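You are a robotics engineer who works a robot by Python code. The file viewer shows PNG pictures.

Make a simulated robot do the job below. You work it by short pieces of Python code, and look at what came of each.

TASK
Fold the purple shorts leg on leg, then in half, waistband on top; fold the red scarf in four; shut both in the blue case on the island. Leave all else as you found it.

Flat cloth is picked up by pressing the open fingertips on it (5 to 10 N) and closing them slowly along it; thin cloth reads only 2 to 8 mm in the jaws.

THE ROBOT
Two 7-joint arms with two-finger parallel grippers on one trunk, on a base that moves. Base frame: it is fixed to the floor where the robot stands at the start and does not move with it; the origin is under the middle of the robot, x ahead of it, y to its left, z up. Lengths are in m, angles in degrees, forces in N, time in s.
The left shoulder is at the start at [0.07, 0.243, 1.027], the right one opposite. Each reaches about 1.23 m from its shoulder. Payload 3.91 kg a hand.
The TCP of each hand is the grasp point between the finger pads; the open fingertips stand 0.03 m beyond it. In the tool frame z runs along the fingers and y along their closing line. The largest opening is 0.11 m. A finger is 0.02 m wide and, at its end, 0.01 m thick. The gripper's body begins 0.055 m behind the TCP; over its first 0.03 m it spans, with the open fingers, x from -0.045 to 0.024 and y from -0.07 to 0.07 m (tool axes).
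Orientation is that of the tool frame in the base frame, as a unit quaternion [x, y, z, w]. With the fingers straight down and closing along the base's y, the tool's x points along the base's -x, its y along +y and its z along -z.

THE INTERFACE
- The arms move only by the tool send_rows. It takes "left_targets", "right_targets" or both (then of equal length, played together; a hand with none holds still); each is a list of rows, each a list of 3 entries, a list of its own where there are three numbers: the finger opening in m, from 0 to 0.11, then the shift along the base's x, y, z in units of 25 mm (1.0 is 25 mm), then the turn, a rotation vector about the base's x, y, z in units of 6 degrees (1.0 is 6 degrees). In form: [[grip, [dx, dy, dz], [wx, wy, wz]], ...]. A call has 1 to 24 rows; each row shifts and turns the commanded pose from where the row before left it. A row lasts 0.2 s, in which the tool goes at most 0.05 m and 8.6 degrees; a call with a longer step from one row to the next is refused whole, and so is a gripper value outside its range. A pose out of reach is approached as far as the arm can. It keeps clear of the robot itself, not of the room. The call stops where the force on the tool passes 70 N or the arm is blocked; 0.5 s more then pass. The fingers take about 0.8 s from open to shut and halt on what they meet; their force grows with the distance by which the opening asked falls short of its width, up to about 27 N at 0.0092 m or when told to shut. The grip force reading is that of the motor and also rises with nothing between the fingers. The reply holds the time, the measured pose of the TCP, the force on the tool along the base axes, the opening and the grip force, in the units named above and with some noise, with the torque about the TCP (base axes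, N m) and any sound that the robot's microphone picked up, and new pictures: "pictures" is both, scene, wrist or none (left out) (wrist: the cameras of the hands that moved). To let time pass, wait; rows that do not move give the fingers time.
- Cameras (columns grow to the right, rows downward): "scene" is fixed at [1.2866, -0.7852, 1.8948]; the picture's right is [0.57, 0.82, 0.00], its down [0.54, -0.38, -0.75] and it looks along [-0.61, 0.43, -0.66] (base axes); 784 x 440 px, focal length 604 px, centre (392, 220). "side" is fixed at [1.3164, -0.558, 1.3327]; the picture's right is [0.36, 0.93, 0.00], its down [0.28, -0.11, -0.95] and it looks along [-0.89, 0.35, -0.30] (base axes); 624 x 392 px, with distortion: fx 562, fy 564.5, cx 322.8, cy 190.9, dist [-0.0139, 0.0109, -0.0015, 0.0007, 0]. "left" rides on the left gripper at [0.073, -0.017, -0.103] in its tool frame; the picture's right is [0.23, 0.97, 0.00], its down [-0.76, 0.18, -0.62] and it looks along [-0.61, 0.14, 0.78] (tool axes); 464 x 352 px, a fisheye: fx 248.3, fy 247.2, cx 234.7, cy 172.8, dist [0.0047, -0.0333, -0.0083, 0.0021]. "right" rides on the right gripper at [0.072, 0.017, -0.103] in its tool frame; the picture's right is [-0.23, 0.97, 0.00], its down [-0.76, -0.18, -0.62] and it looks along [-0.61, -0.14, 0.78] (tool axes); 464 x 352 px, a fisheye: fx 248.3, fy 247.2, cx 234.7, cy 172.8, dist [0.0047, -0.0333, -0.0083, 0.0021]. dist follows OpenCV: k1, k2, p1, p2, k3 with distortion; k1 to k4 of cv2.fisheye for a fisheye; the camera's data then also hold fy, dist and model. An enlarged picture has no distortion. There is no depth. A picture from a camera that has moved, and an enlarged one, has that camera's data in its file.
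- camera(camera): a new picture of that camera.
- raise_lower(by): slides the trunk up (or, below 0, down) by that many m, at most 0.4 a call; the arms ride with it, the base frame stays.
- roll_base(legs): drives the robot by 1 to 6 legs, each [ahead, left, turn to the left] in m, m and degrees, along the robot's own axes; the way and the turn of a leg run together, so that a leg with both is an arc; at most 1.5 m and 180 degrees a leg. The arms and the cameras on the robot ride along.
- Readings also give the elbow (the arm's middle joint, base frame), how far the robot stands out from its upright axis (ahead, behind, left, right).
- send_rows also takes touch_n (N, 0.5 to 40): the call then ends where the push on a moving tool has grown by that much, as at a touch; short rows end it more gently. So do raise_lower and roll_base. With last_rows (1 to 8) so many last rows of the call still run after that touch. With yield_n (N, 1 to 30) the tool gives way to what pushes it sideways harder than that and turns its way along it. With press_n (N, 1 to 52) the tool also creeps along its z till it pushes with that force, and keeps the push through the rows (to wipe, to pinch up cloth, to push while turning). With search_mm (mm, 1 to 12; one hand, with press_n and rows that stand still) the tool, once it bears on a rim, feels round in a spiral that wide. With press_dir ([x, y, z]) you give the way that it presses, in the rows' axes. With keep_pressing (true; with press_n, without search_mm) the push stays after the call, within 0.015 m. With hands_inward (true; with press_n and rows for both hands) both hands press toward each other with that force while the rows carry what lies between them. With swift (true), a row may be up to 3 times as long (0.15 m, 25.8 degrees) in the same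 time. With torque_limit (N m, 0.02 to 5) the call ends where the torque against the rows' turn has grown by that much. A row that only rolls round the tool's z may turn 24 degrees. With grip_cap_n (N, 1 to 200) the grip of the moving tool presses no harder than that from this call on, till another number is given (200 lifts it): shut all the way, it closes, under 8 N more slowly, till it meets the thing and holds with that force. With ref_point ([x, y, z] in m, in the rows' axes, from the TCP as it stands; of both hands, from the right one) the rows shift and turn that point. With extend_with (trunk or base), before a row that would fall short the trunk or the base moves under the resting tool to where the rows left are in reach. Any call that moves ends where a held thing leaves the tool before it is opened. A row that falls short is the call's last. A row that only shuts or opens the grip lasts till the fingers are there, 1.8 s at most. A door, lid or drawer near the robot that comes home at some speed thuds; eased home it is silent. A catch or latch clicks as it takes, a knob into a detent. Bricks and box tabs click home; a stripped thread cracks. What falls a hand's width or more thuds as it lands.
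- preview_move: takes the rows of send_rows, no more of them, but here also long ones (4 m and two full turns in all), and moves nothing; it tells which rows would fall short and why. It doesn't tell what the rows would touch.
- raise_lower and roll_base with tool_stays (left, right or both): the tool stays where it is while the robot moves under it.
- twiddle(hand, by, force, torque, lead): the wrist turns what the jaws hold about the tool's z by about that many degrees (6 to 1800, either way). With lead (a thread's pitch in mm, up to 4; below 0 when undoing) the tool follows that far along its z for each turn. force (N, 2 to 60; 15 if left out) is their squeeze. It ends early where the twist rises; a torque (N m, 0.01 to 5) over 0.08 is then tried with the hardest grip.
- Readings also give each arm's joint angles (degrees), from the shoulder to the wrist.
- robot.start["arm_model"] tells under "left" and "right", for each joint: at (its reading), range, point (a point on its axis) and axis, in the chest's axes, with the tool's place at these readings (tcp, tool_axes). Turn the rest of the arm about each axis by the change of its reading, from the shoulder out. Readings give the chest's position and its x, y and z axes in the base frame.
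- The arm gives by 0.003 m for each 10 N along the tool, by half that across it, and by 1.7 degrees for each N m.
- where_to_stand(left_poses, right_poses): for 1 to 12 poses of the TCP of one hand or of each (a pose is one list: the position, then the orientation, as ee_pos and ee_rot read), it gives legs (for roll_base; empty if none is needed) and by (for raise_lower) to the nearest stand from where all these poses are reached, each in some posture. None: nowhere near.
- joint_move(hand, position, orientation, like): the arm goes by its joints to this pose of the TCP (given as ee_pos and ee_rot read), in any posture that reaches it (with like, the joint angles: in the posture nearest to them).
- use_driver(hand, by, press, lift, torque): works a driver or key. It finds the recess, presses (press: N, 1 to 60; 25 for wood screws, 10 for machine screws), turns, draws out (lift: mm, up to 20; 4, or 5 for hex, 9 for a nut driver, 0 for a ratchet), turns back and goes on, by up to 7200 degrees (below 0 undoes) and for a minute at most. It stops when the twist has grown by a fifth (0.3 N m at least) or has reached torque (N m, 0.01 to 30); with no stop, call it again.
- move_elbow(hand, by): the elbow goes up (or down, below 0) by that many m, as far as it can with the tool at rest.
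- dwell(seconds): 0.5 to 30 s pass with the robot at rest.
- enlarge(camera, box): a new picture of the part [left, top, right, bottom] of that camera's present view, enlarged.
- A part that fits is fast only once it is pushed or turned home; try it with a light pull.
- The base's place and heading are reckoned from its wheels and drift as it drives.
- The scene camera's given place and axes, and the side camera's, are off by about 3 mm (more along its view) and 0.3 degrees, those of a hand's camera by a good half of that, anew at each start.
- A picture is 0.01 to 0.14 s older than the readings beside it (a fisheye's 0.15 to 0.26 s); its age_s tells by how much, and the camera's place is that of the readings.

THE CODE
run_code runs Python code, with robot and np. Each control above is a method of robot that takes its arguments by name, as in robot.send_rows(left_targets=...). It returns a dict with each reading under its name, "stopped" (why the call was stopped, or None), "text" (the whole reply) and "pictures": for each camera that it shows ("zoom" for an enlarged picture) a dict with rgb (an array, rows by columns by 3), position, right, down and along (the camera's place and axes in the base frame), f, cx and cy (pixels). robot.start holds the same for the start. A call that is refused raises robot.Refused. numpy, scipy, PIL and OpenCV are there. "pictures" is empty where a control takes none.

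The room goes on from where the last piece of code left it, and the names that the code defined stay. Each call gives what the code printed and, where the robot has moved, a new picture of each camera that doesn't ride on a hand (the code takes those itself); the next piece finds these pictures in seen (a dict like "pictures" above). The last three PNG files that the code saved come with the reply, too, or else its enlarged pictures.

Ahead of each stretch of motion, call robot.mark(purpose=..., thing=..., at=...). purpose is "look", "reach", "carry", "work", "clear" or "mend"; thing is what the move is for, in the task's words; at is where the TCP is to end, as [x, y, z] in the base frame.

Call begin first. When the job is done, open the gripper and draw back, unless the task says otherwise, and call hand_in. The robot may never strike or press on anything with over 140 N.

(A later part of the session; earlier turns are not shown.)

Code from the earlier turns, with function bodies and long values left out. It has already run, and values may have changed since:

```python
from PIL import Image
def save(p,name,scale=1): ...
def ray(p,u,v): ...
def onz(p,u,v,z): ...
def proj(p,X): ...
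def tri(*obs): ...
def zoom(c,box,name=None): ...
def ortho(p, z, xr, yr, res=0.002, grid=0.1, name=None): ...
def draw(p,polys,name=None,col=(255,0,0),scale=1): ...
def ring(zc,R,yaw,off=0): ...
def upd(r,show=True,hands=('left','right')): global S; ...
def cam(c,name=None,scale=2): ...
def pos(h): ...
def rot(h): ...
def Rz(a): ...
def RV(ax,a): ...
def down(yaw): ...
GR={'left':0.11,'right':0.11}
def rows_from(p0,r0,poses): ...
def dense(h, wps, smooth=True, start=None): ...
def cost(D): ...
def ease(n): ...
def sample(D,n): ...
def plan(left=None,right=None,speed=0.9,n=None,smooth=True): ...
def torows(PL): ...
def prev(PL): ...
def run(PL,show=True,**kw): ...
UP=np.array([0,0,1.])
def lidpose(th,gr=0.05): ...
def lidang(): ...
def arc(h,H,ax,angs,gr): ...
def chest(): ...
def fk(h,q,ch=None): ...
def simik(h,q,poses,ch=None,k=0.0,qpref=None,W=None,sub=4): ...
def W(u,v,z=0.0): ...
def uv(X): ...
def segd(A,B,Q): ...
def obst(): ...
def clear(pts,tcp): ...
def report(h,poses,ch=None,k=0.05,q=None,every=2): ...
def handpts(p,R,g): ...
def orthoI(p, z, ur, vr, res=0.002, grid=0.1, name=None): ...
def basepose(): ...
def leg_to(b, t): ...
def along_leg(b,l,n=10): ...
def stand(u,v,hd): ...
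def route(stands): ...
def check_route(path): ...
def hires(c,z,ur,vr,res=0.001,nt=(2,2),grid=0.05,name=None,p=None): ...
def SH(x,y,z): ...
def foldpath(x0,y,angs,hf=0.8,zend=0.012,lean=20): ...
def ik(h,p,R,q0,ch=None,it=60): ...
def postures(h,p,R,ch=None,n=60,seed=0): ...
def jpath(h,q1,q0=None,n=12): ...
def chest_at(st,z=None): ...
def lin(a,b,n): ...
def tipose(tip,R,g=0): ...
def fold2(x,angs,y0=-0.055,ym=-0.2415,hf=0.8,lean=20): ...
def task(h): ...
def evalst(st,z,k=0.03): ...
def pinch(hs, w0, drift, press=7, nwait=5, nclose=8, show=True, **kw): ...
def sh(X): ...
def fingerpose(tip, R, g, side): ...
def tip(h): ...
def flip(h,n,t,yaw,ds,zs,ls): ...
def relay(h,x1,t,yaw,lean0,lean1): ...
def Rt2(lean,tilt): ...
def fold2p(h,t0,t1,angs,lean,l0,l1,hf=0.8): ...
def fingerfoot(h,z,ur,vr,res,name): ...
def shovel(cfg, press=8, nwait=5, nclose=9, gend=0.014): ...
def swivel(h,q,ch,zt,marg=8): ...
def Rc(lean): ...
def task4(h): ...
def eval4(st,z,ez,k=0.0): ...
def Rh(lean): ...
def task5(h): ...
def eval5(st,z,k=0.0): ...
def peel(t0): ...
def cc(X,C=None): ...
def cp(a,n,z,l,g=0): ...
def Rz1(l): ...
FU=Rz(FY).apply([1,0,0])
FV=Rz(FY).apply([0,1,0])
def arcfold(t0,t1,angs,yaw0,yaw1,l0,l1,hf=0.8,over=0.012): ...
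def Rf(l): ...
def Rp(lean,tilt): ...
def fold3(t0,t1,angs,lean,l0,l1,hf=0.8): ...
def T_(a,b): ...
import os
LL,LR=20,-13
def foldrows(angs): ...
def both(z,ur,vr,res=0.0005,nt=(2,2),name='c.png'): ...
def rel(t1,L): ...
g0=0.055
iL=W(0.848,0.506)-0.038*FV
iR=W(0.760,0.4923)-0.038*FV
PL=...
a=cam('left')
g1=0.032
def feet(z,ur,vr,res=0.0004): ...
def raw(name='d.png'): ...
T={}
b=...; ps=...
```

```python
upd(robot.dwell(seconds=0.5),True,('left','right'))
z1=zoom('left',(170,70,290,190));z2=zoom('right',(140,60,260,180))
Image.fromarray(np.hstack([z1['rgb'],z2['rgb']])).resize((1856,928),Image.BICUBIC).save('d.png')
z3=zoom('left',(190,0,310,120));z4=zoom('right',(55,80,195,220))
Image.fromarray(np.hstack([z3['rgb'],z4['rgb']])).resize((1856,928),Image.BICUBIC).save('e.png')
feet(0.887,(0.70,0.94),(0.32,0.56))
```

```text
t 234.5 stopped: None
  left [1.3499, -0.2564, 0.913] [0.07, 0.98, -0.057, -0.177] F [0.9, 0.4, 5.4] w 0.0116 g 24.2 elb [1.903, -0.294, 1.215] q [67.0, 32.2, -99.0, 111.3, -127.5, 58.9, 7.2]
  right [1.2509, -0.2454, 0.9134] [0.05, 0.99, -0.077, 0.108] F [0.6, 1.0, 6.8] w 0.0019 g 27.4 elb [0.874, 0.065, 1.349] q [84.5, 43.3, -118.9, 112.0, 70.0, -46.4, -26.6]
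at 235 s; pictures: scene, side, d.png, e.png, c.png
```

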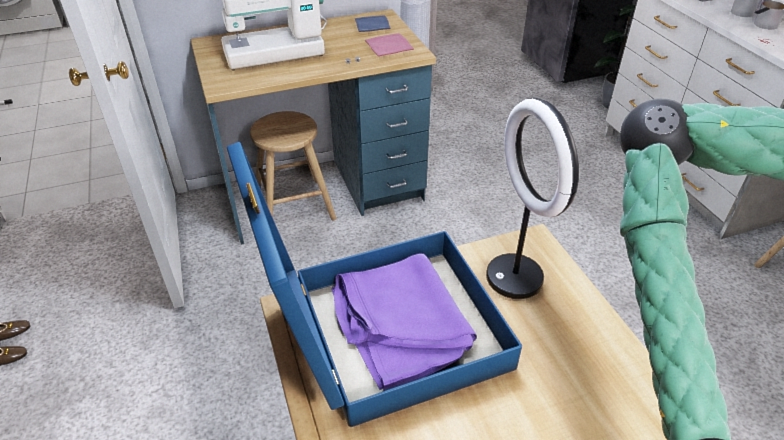

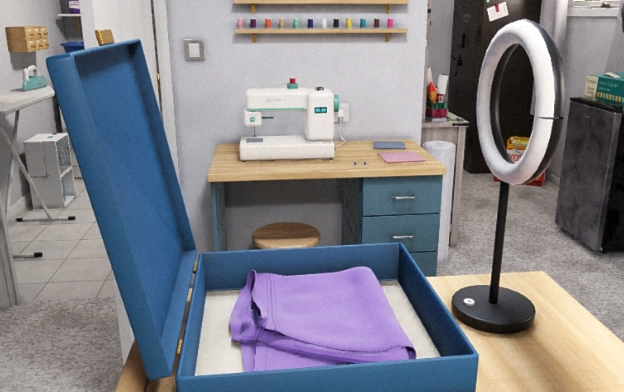

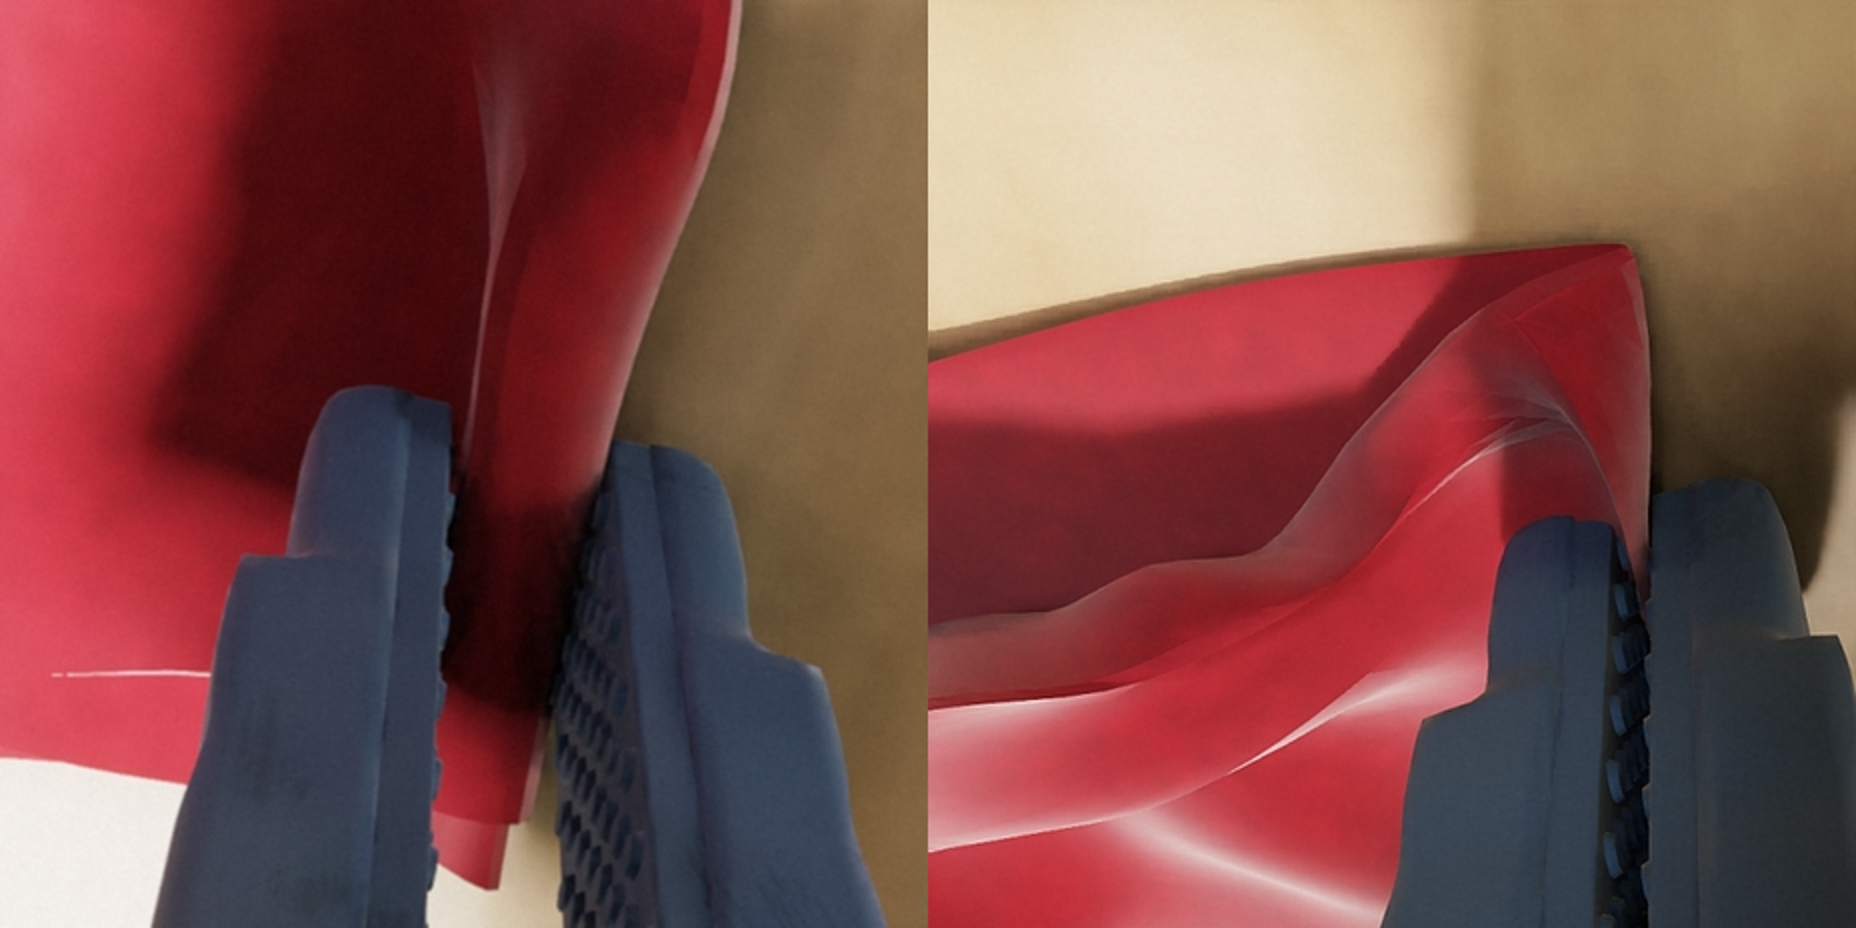

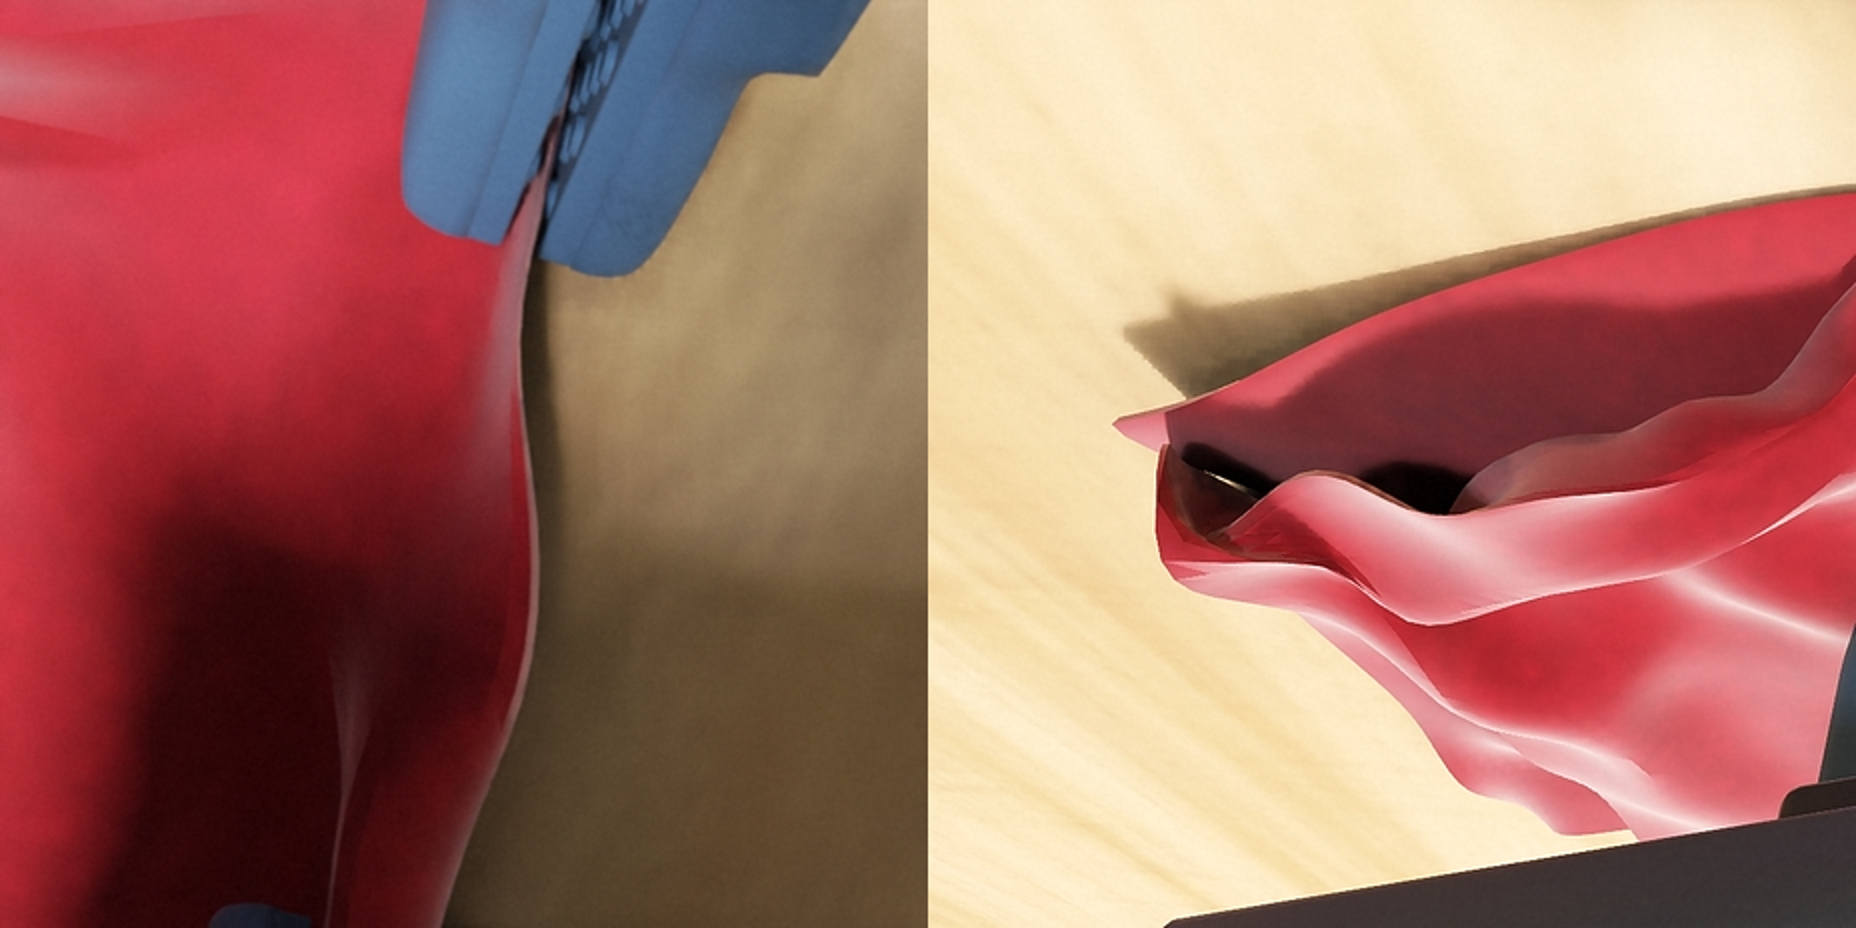

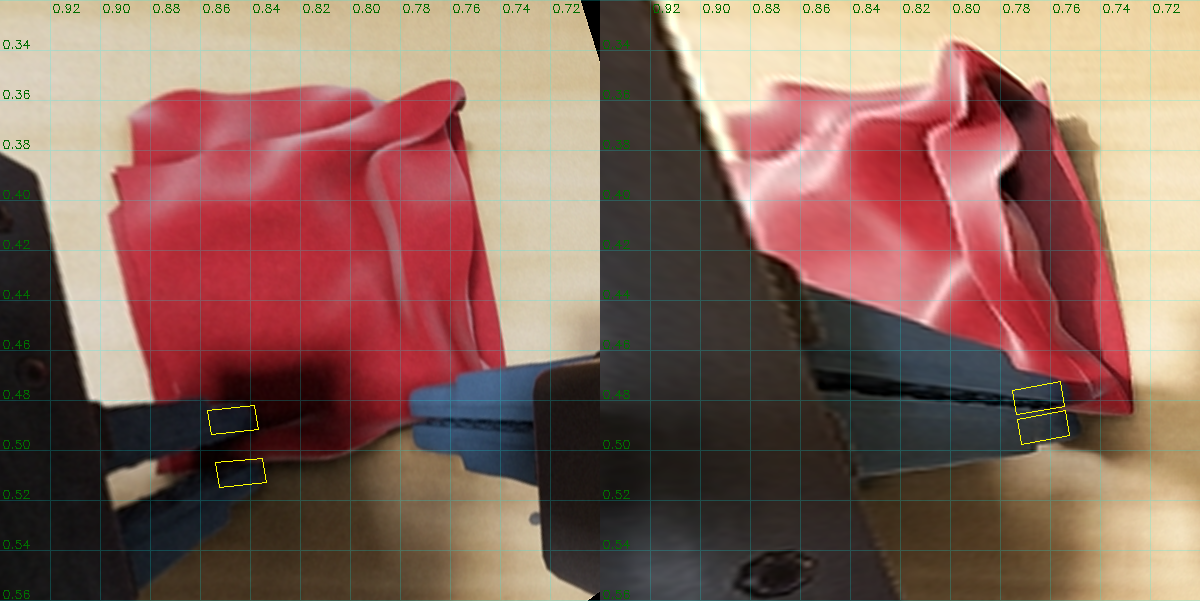

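```python
tL0=tip('left');tR0=tip('right')
def peel(dz,dv,t): return tipose(tL0+dz*UP+dv*FV,Rp(LL,t)),tipose(tR0+dz*UP+dv*FV,Rp(LR,t))
seq=[(0.006,0,8),(0.018,-0.002,7),(0.034,-0.007,5),(0.048,-0.014,3),(0.055,-0.018,2)]
PL={'left':[peel(*s)[0] for s in seq],'right':[peel(*s)[1] for s in seq]}
robot.mark(purpose="carry",thing="red scarf",at=[float(x) for x in PL['right'][-1][0]])
run(PL)
raw();
z1=zoom('left',(170,70,290,190));z2=zoom('right',(140,60,260,180))
Image.fromarray(np.hstack([z1['rgb'],z2['rgb']])).resize((1856,928),Image.BICUBIC).save('e.png')
```

```text
t 236.7 stopped: None
  left [1.3476, -0.2786, 0.9648] [0.064, 0.982, -0.008, -0.176] F [0.8, -1.4, 0.2] w 0.0116 g 23.3 elb [1.909, -0.303, 1.244] q [70.4, 33.2, -95.8, 110.7, -114.9, 60.4, 1.6]
  right [1.2482, -0.2669, 0.9654] [0.06, 0.992, -0.025, 0.111] F [0.6, 0.1, 0.2] w 0.0019 g 27.3 elb [0.878, 0.055, 1.38] q [88.9, 42.5, -117.0, 110.4, 84.0, -52.2, -33.1]
  > left joints allow a turn about the tool's z of: [190.0, -220.0]
  > right joints allow a turn about the tool's z of: [210.0, -130.0]
at 237 s; pictures: scene, side, d.png, e.png
```

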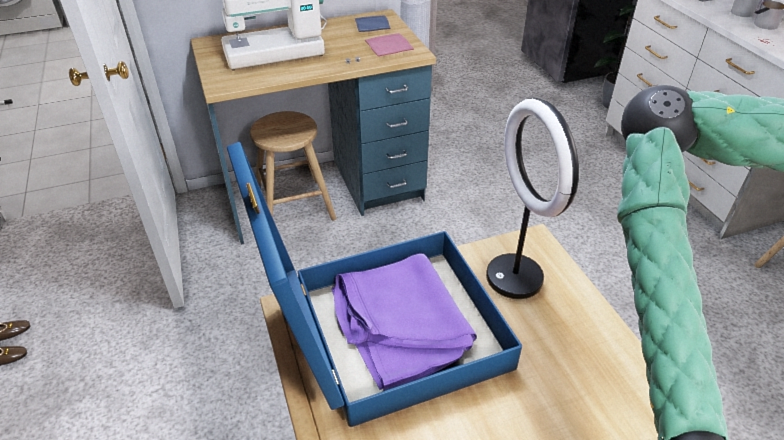

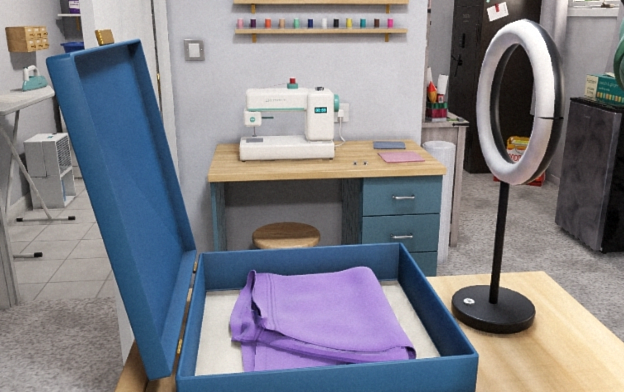

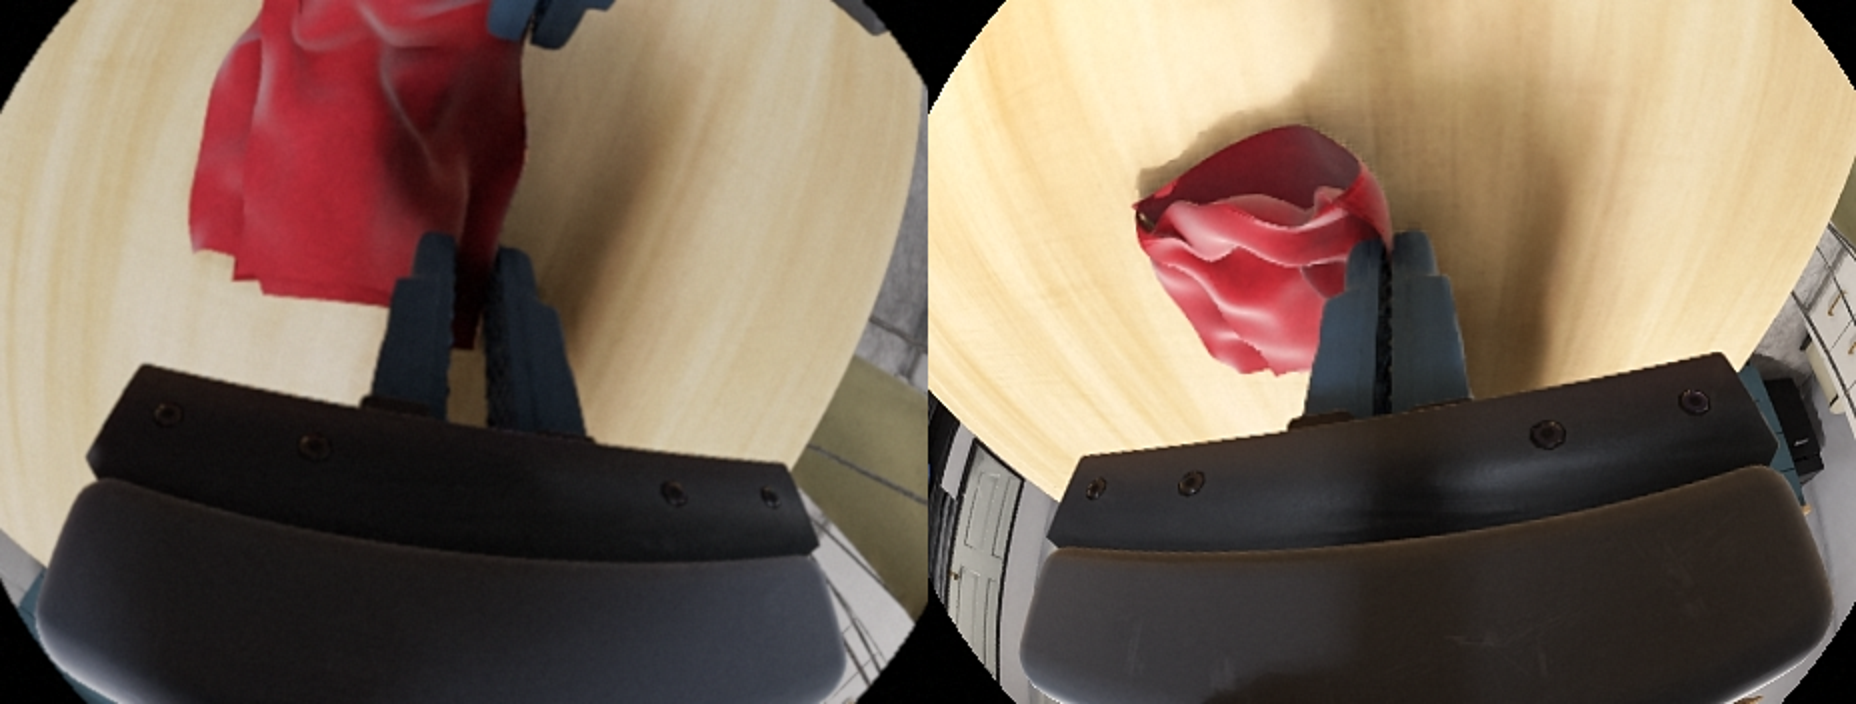

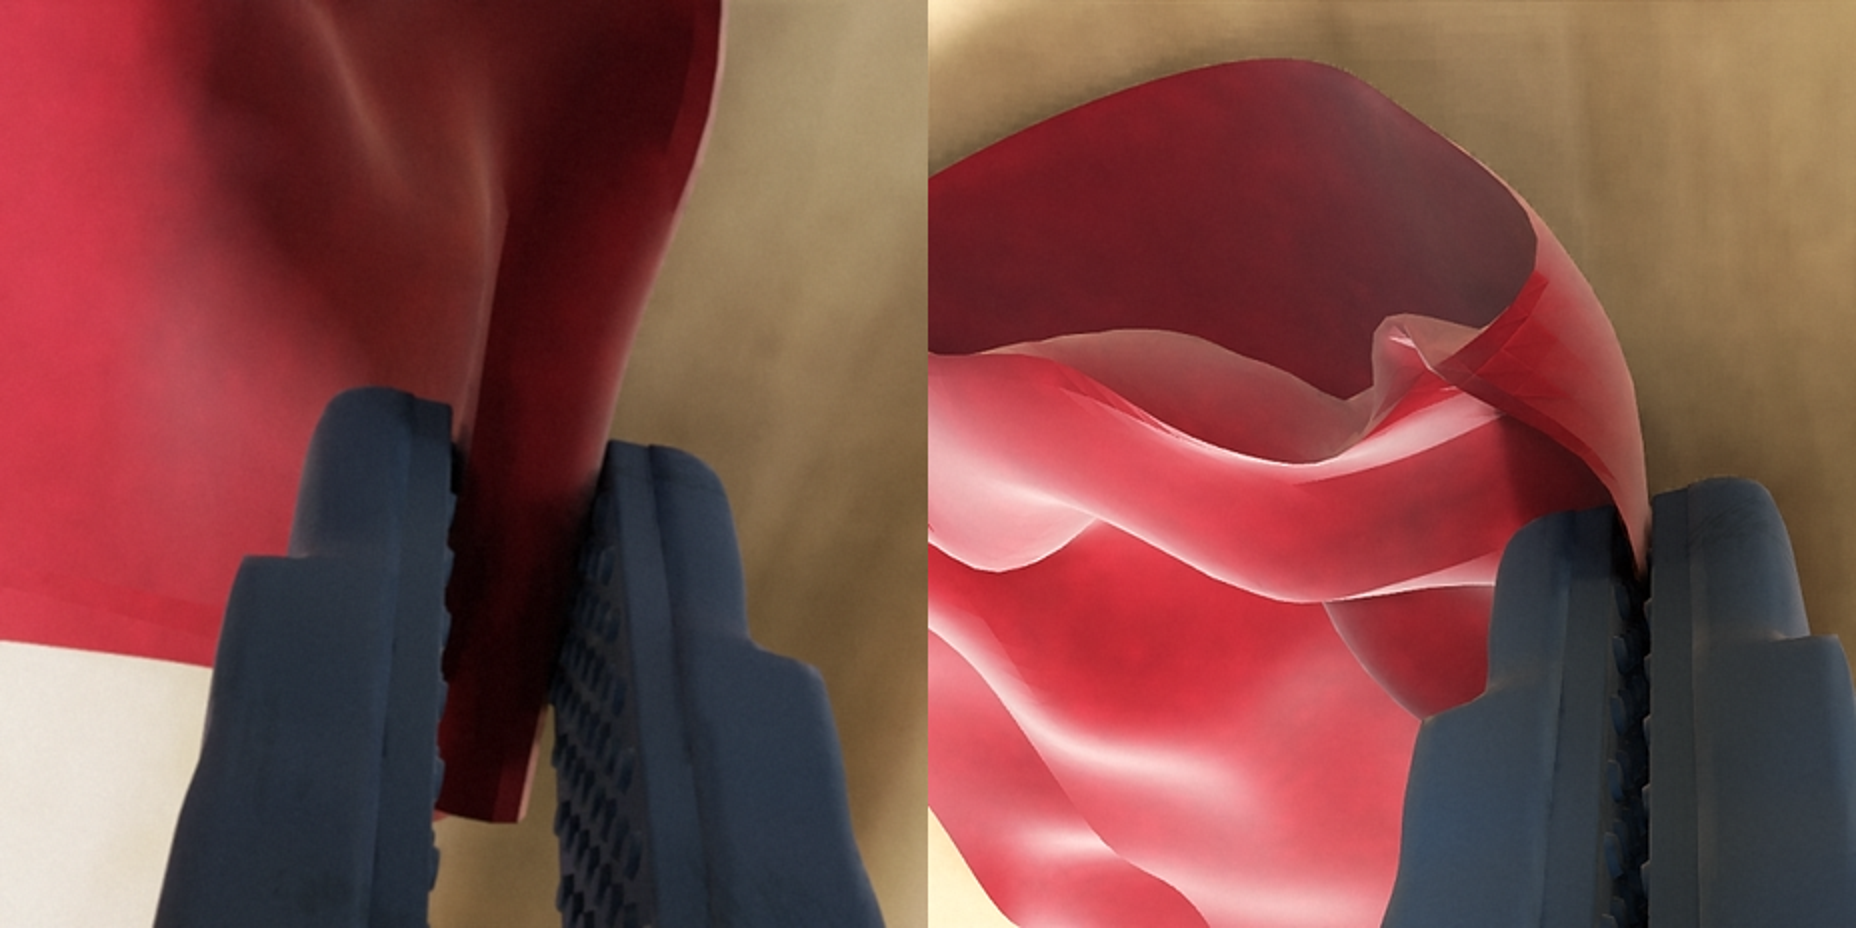

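```python
z1=zoom('left',(180,130,260,210));z2=zoom('left',(85,90,215,180))
def gam(im,g=0.6): return (255*(im/255.)**g).astype(np.uint8)
A=Image.fromarray(gam(z1['rgb'])).resize((900,900),Image.BICUBIC);B=Image.fromarray(gam(z2['rgb'],0.9));B=B.resize((1000,int(1000*B.size[1]/B.size[0])),Image.BICUBIC)
im=Image.new('RGB',(1900,900));im.paste(A,(0,0));im.paste(B,(900,0));im.save('e.png')
feet(0.887,(0.70,0.94),(0.32,0.56))
print(uv(z1['position']))
```

```text
[0.8289 0.4653 1.0879]
at 237 s; pictures: e.png, c.png
```

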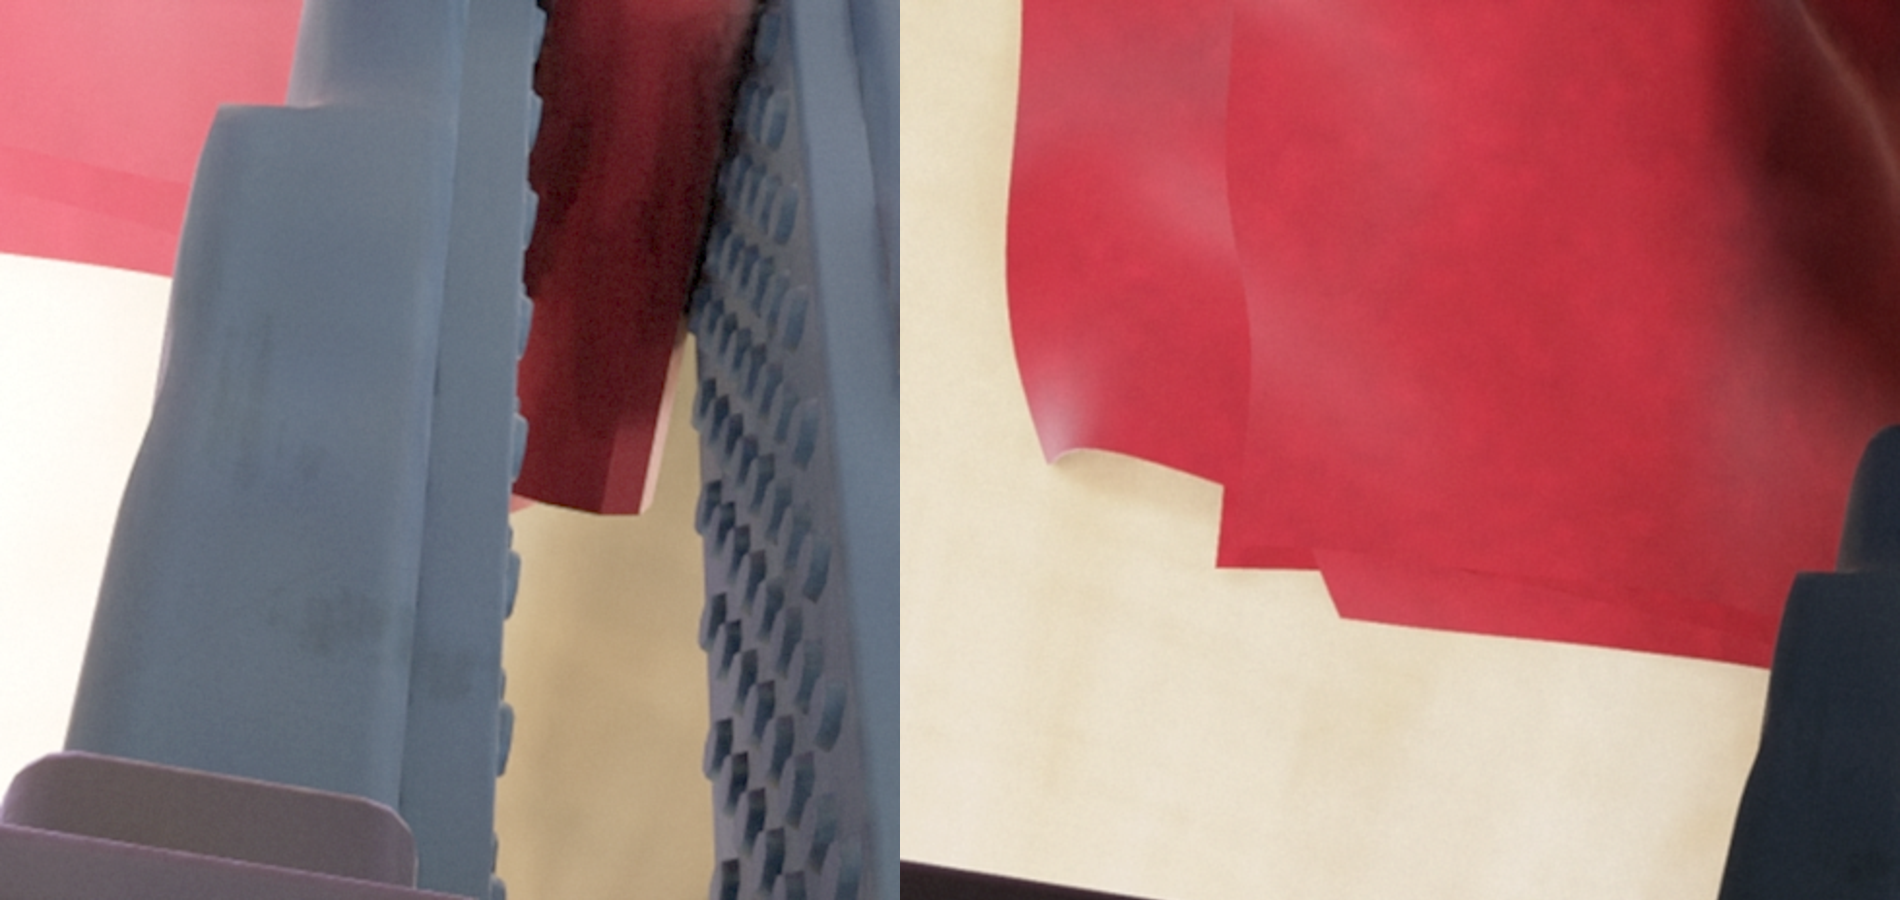

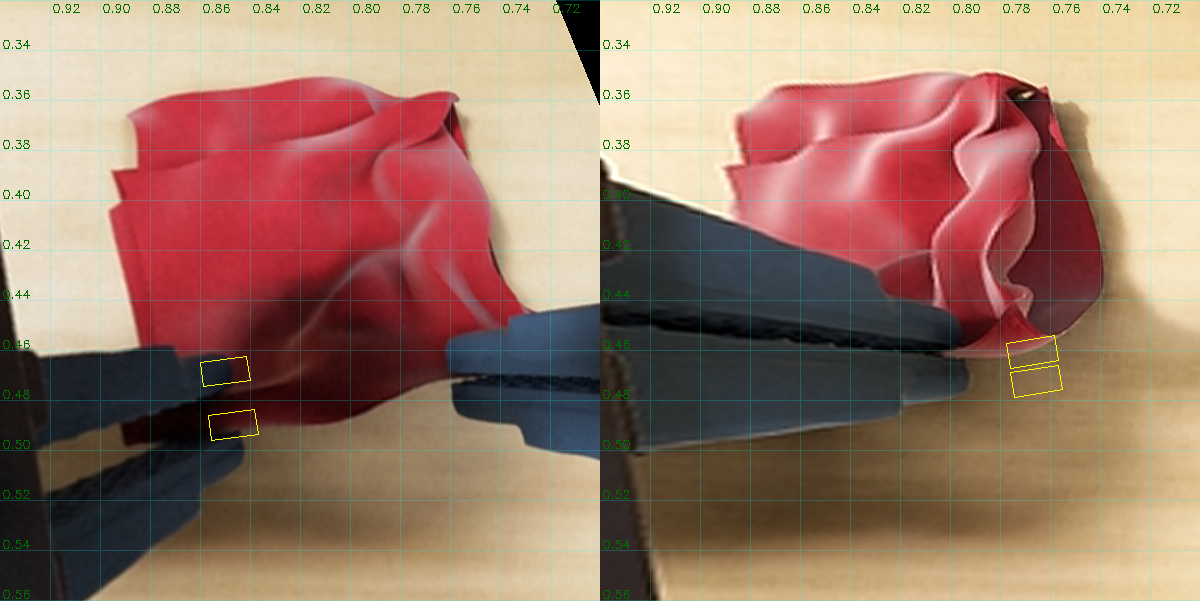

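```python
seq=[(0.046,-0.012,3),(0.030,-0.004,4),(0.014,0.002,5),(0.005,0.004,5)]
PL={'left':[peel(*s)[0] for s in seq],'right':[peel(*s)[1] for s in seq]}
gL=0.041
cL=tL0+0.004*FV
tail=[tipose(cL+0.005*UP+0.001*FV,Rp(LL,5),0.020),tipose(cL+0.010*UP+0.002*FV,Rp(LL,4.5),0.022),tipose(cL+0.015*UP+0.002*FV+0.003*FU,Rp(LL,4),0.032),tipose(cL+0.016*UP+0.002*FV+0.004*FU,Rp(LL,4),gL),tipose(cL+0.016*UP+0.002*FV+0.004*FU,Rp(LL,4),gL)]
PL['left']+=tail;PL['right']+=[PL['right'][-1]]*len(tail)
robot.mark(purpose="mend",thing="red scarf",at=[float(x) for x in PL['left'][-1][0]])
run(PL)
raw();feet(0.887,(0.70,0.94),(0.32,0.56))
z1=zoom('left',(170,70,290,190));z2=zoom('right',(140,60,260,180))
Image.fromarray(np.hstack([gam(z1['rgb'],0.7),z2['rgb']])).resize((1856,928),Image.BICUBIC).save('e.png')
```

```text
t 238.7 stopped: None
  left [1.354, -0.2524, 0.9286] [0.066, 0.982, -0.022, -0.176] F [0.7, -1.3, 0.2] w 0.0414 g 0.1 elb [1.909, -0.295, 1.223] q [67.8, 33.0, -97.9, 111.9, -121.4, 59.3, 5.0]
  right [1.2508, -0.2429, 0.919] [0.054, 0.991, -0.048, 0.112] F [0.3, 0.6, 0.4] w 0.0019 g 26.8 elb [0.874, 0.064, 1.353] q [85.0, 43.2, -118.5, 111.6, 75.2, -48.2, -29.4]
  > left joints allow a turn about the tool's z of: [210.0, -220.0]
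  > right joints allow a turn about the tool's z of: [210.0, -140.0]
at 239 s; pictures: scene, side, d.png, c.png, e.png
```

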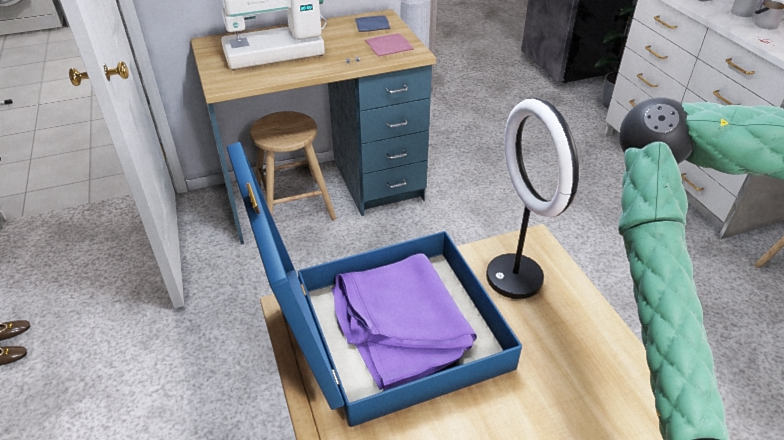

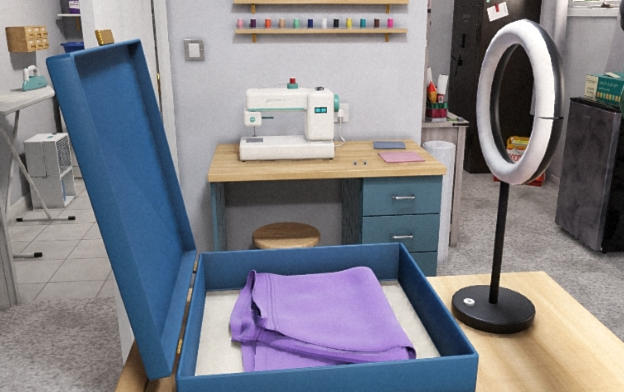

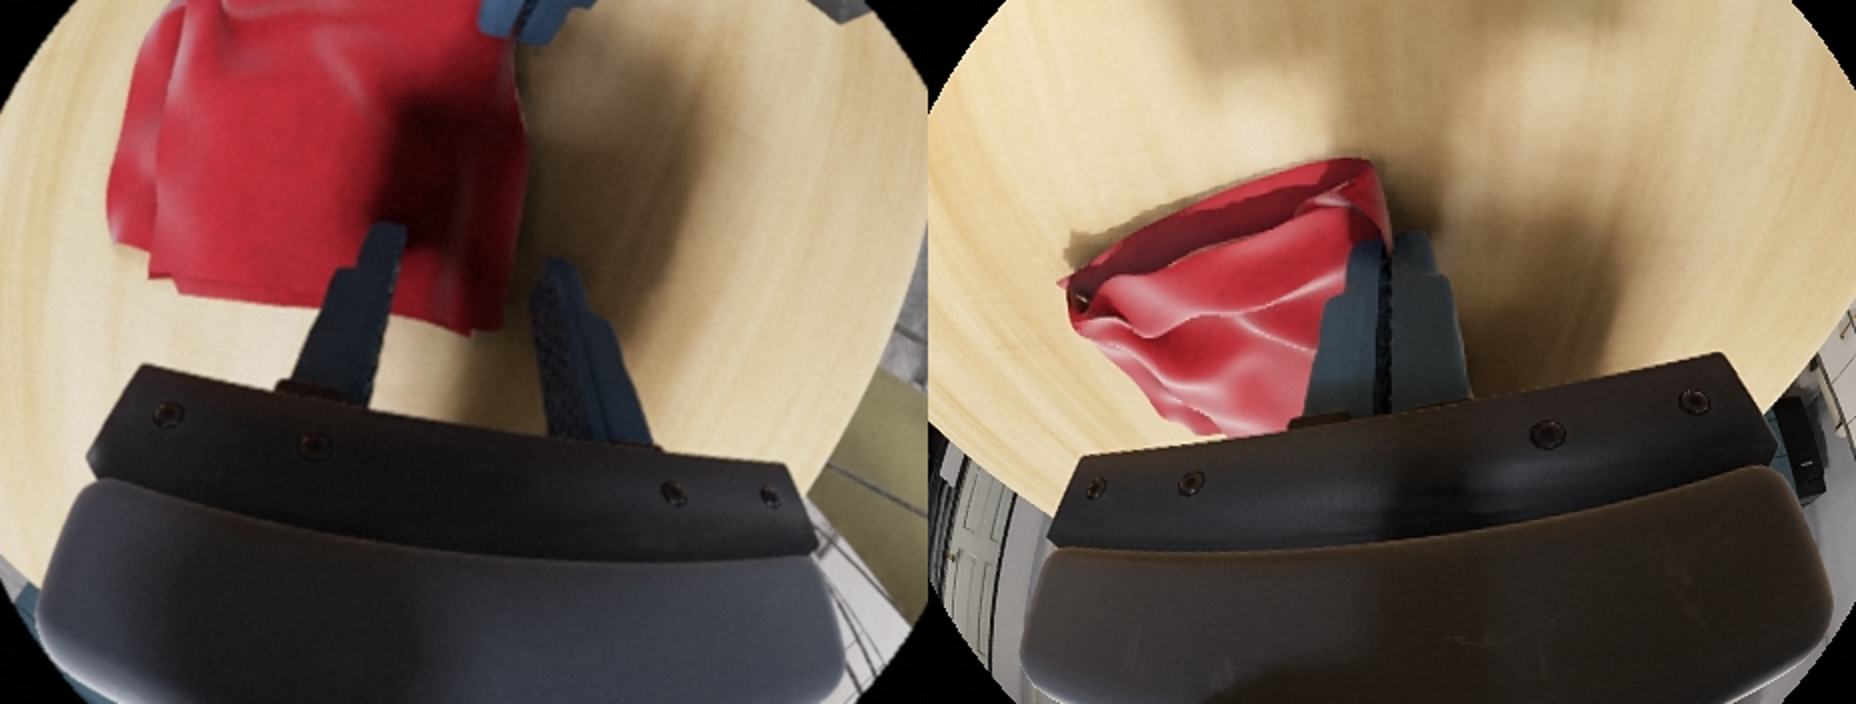

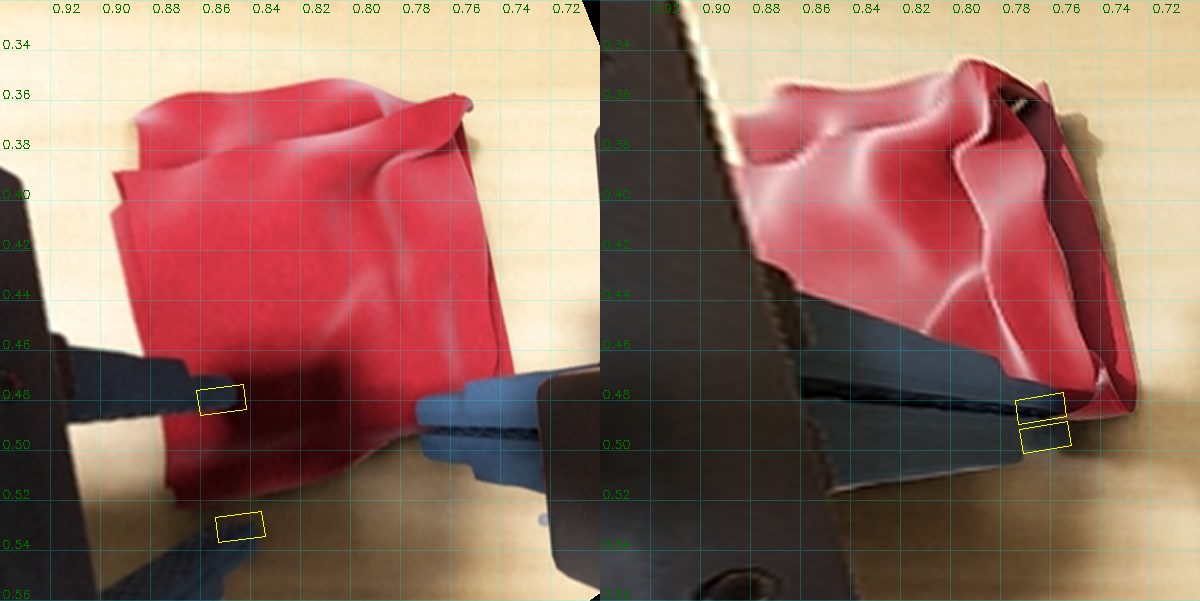

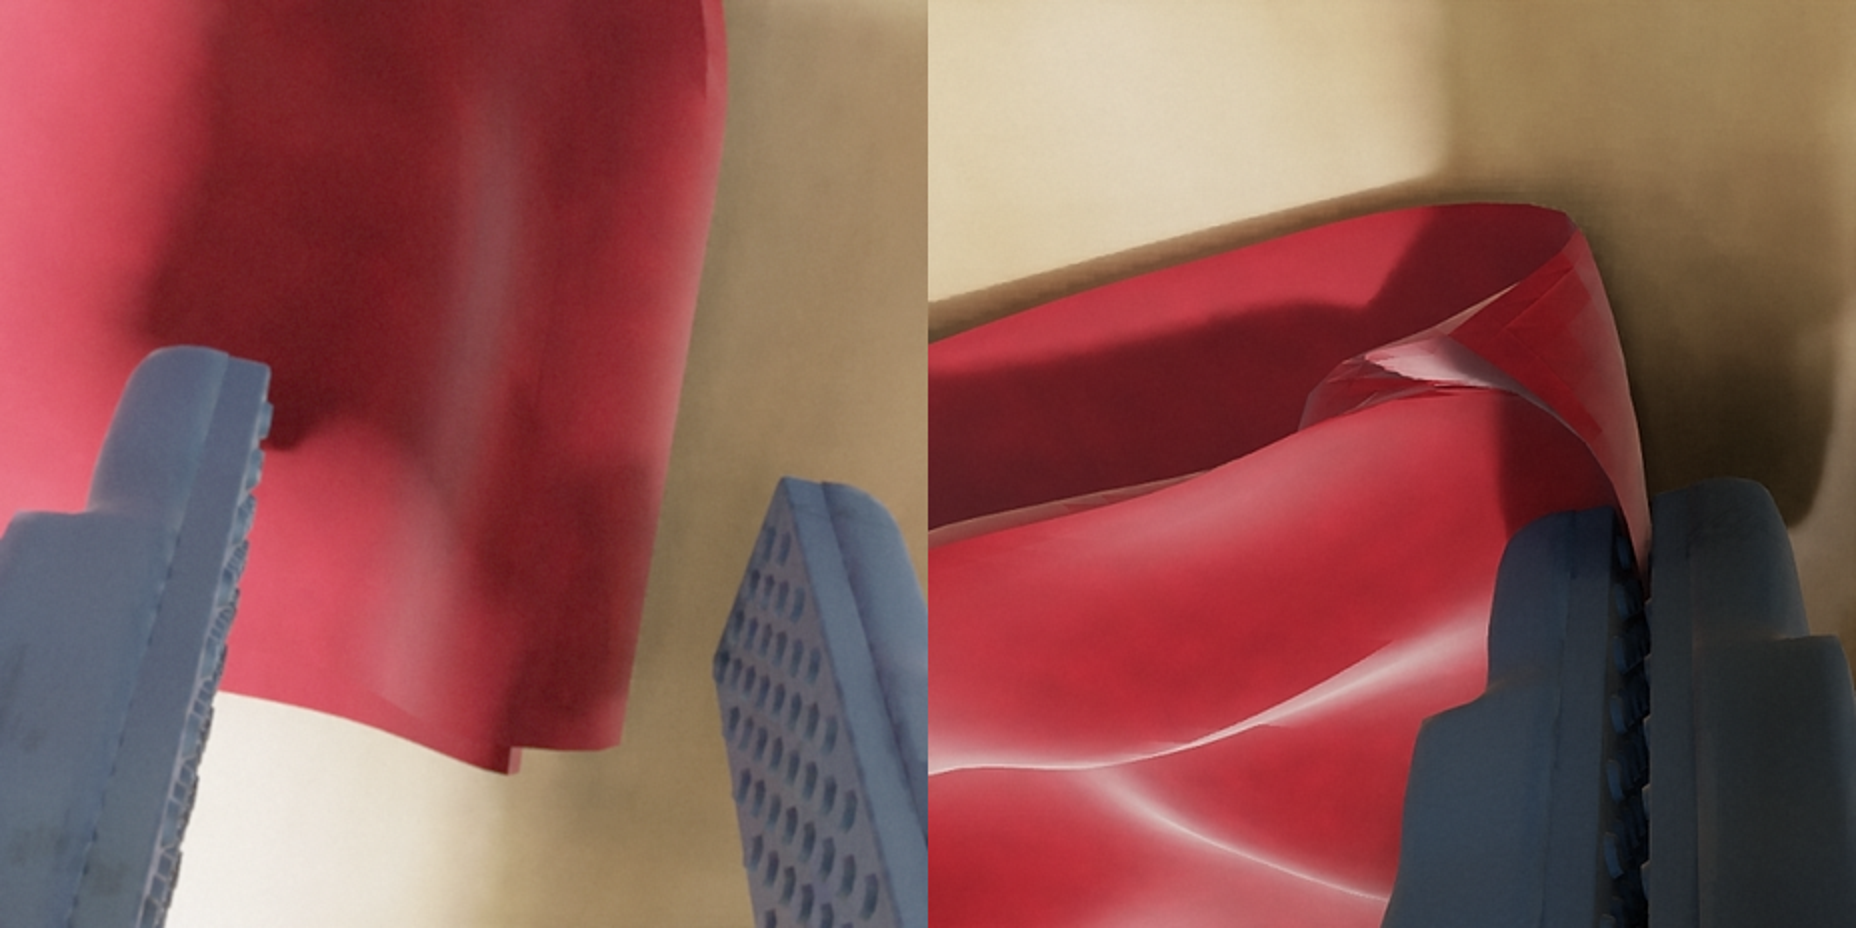

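```python
gL=0.046
iL=W(0.851,0.479,0.891)
PL=plan(left=[fingerpose(iL,Rp(LL,3.6),gL,-1)],n=2)
robot.mark(purpose="mend",thing="red scarf",at=[float(x) for x in PL['left'][-1][0]])
run(PL,show=False)
r=shovel({'left':(lambda t:Rp(LL,t),gL,3.6,0.0035,-1,7)},press=7,nwait=4,nclose=10)
print(uv(tip('left')),uv(tip('right')))
raw();feet(0.887,(0.70,0.94),(0.32,0.56))
z1=zoom('left',(170,70,290,190));z2=zoom('right',(140,60,260,180))
Image.fromarray(np.hstack([gam(z1['rgb'],0.7),z2['rgb']])).resize((1856,928),Image.BICUBIC).save('e.png')
```

```text
t 248.4 stopped: None
  left [1.3475, -0.2699, 0.9131] [0.069, 0.981, -0.051, -0.176] F [1.2, 0.0, 6.5] w 0.0062 g 5.4 elb [1.903, -0.293, 1.214] q [66.8, 32.2, -97.9, 109.6, -125.3, 58.7, 4.8]
  > left joints allow a turn about the tool's z of: [220.0, -220.0]
[0.8465 0.485  0.8851] [0.763  0.4889 0.8899]
at 248 s; pictures: scene, side, d.png, c.png, e.png
```

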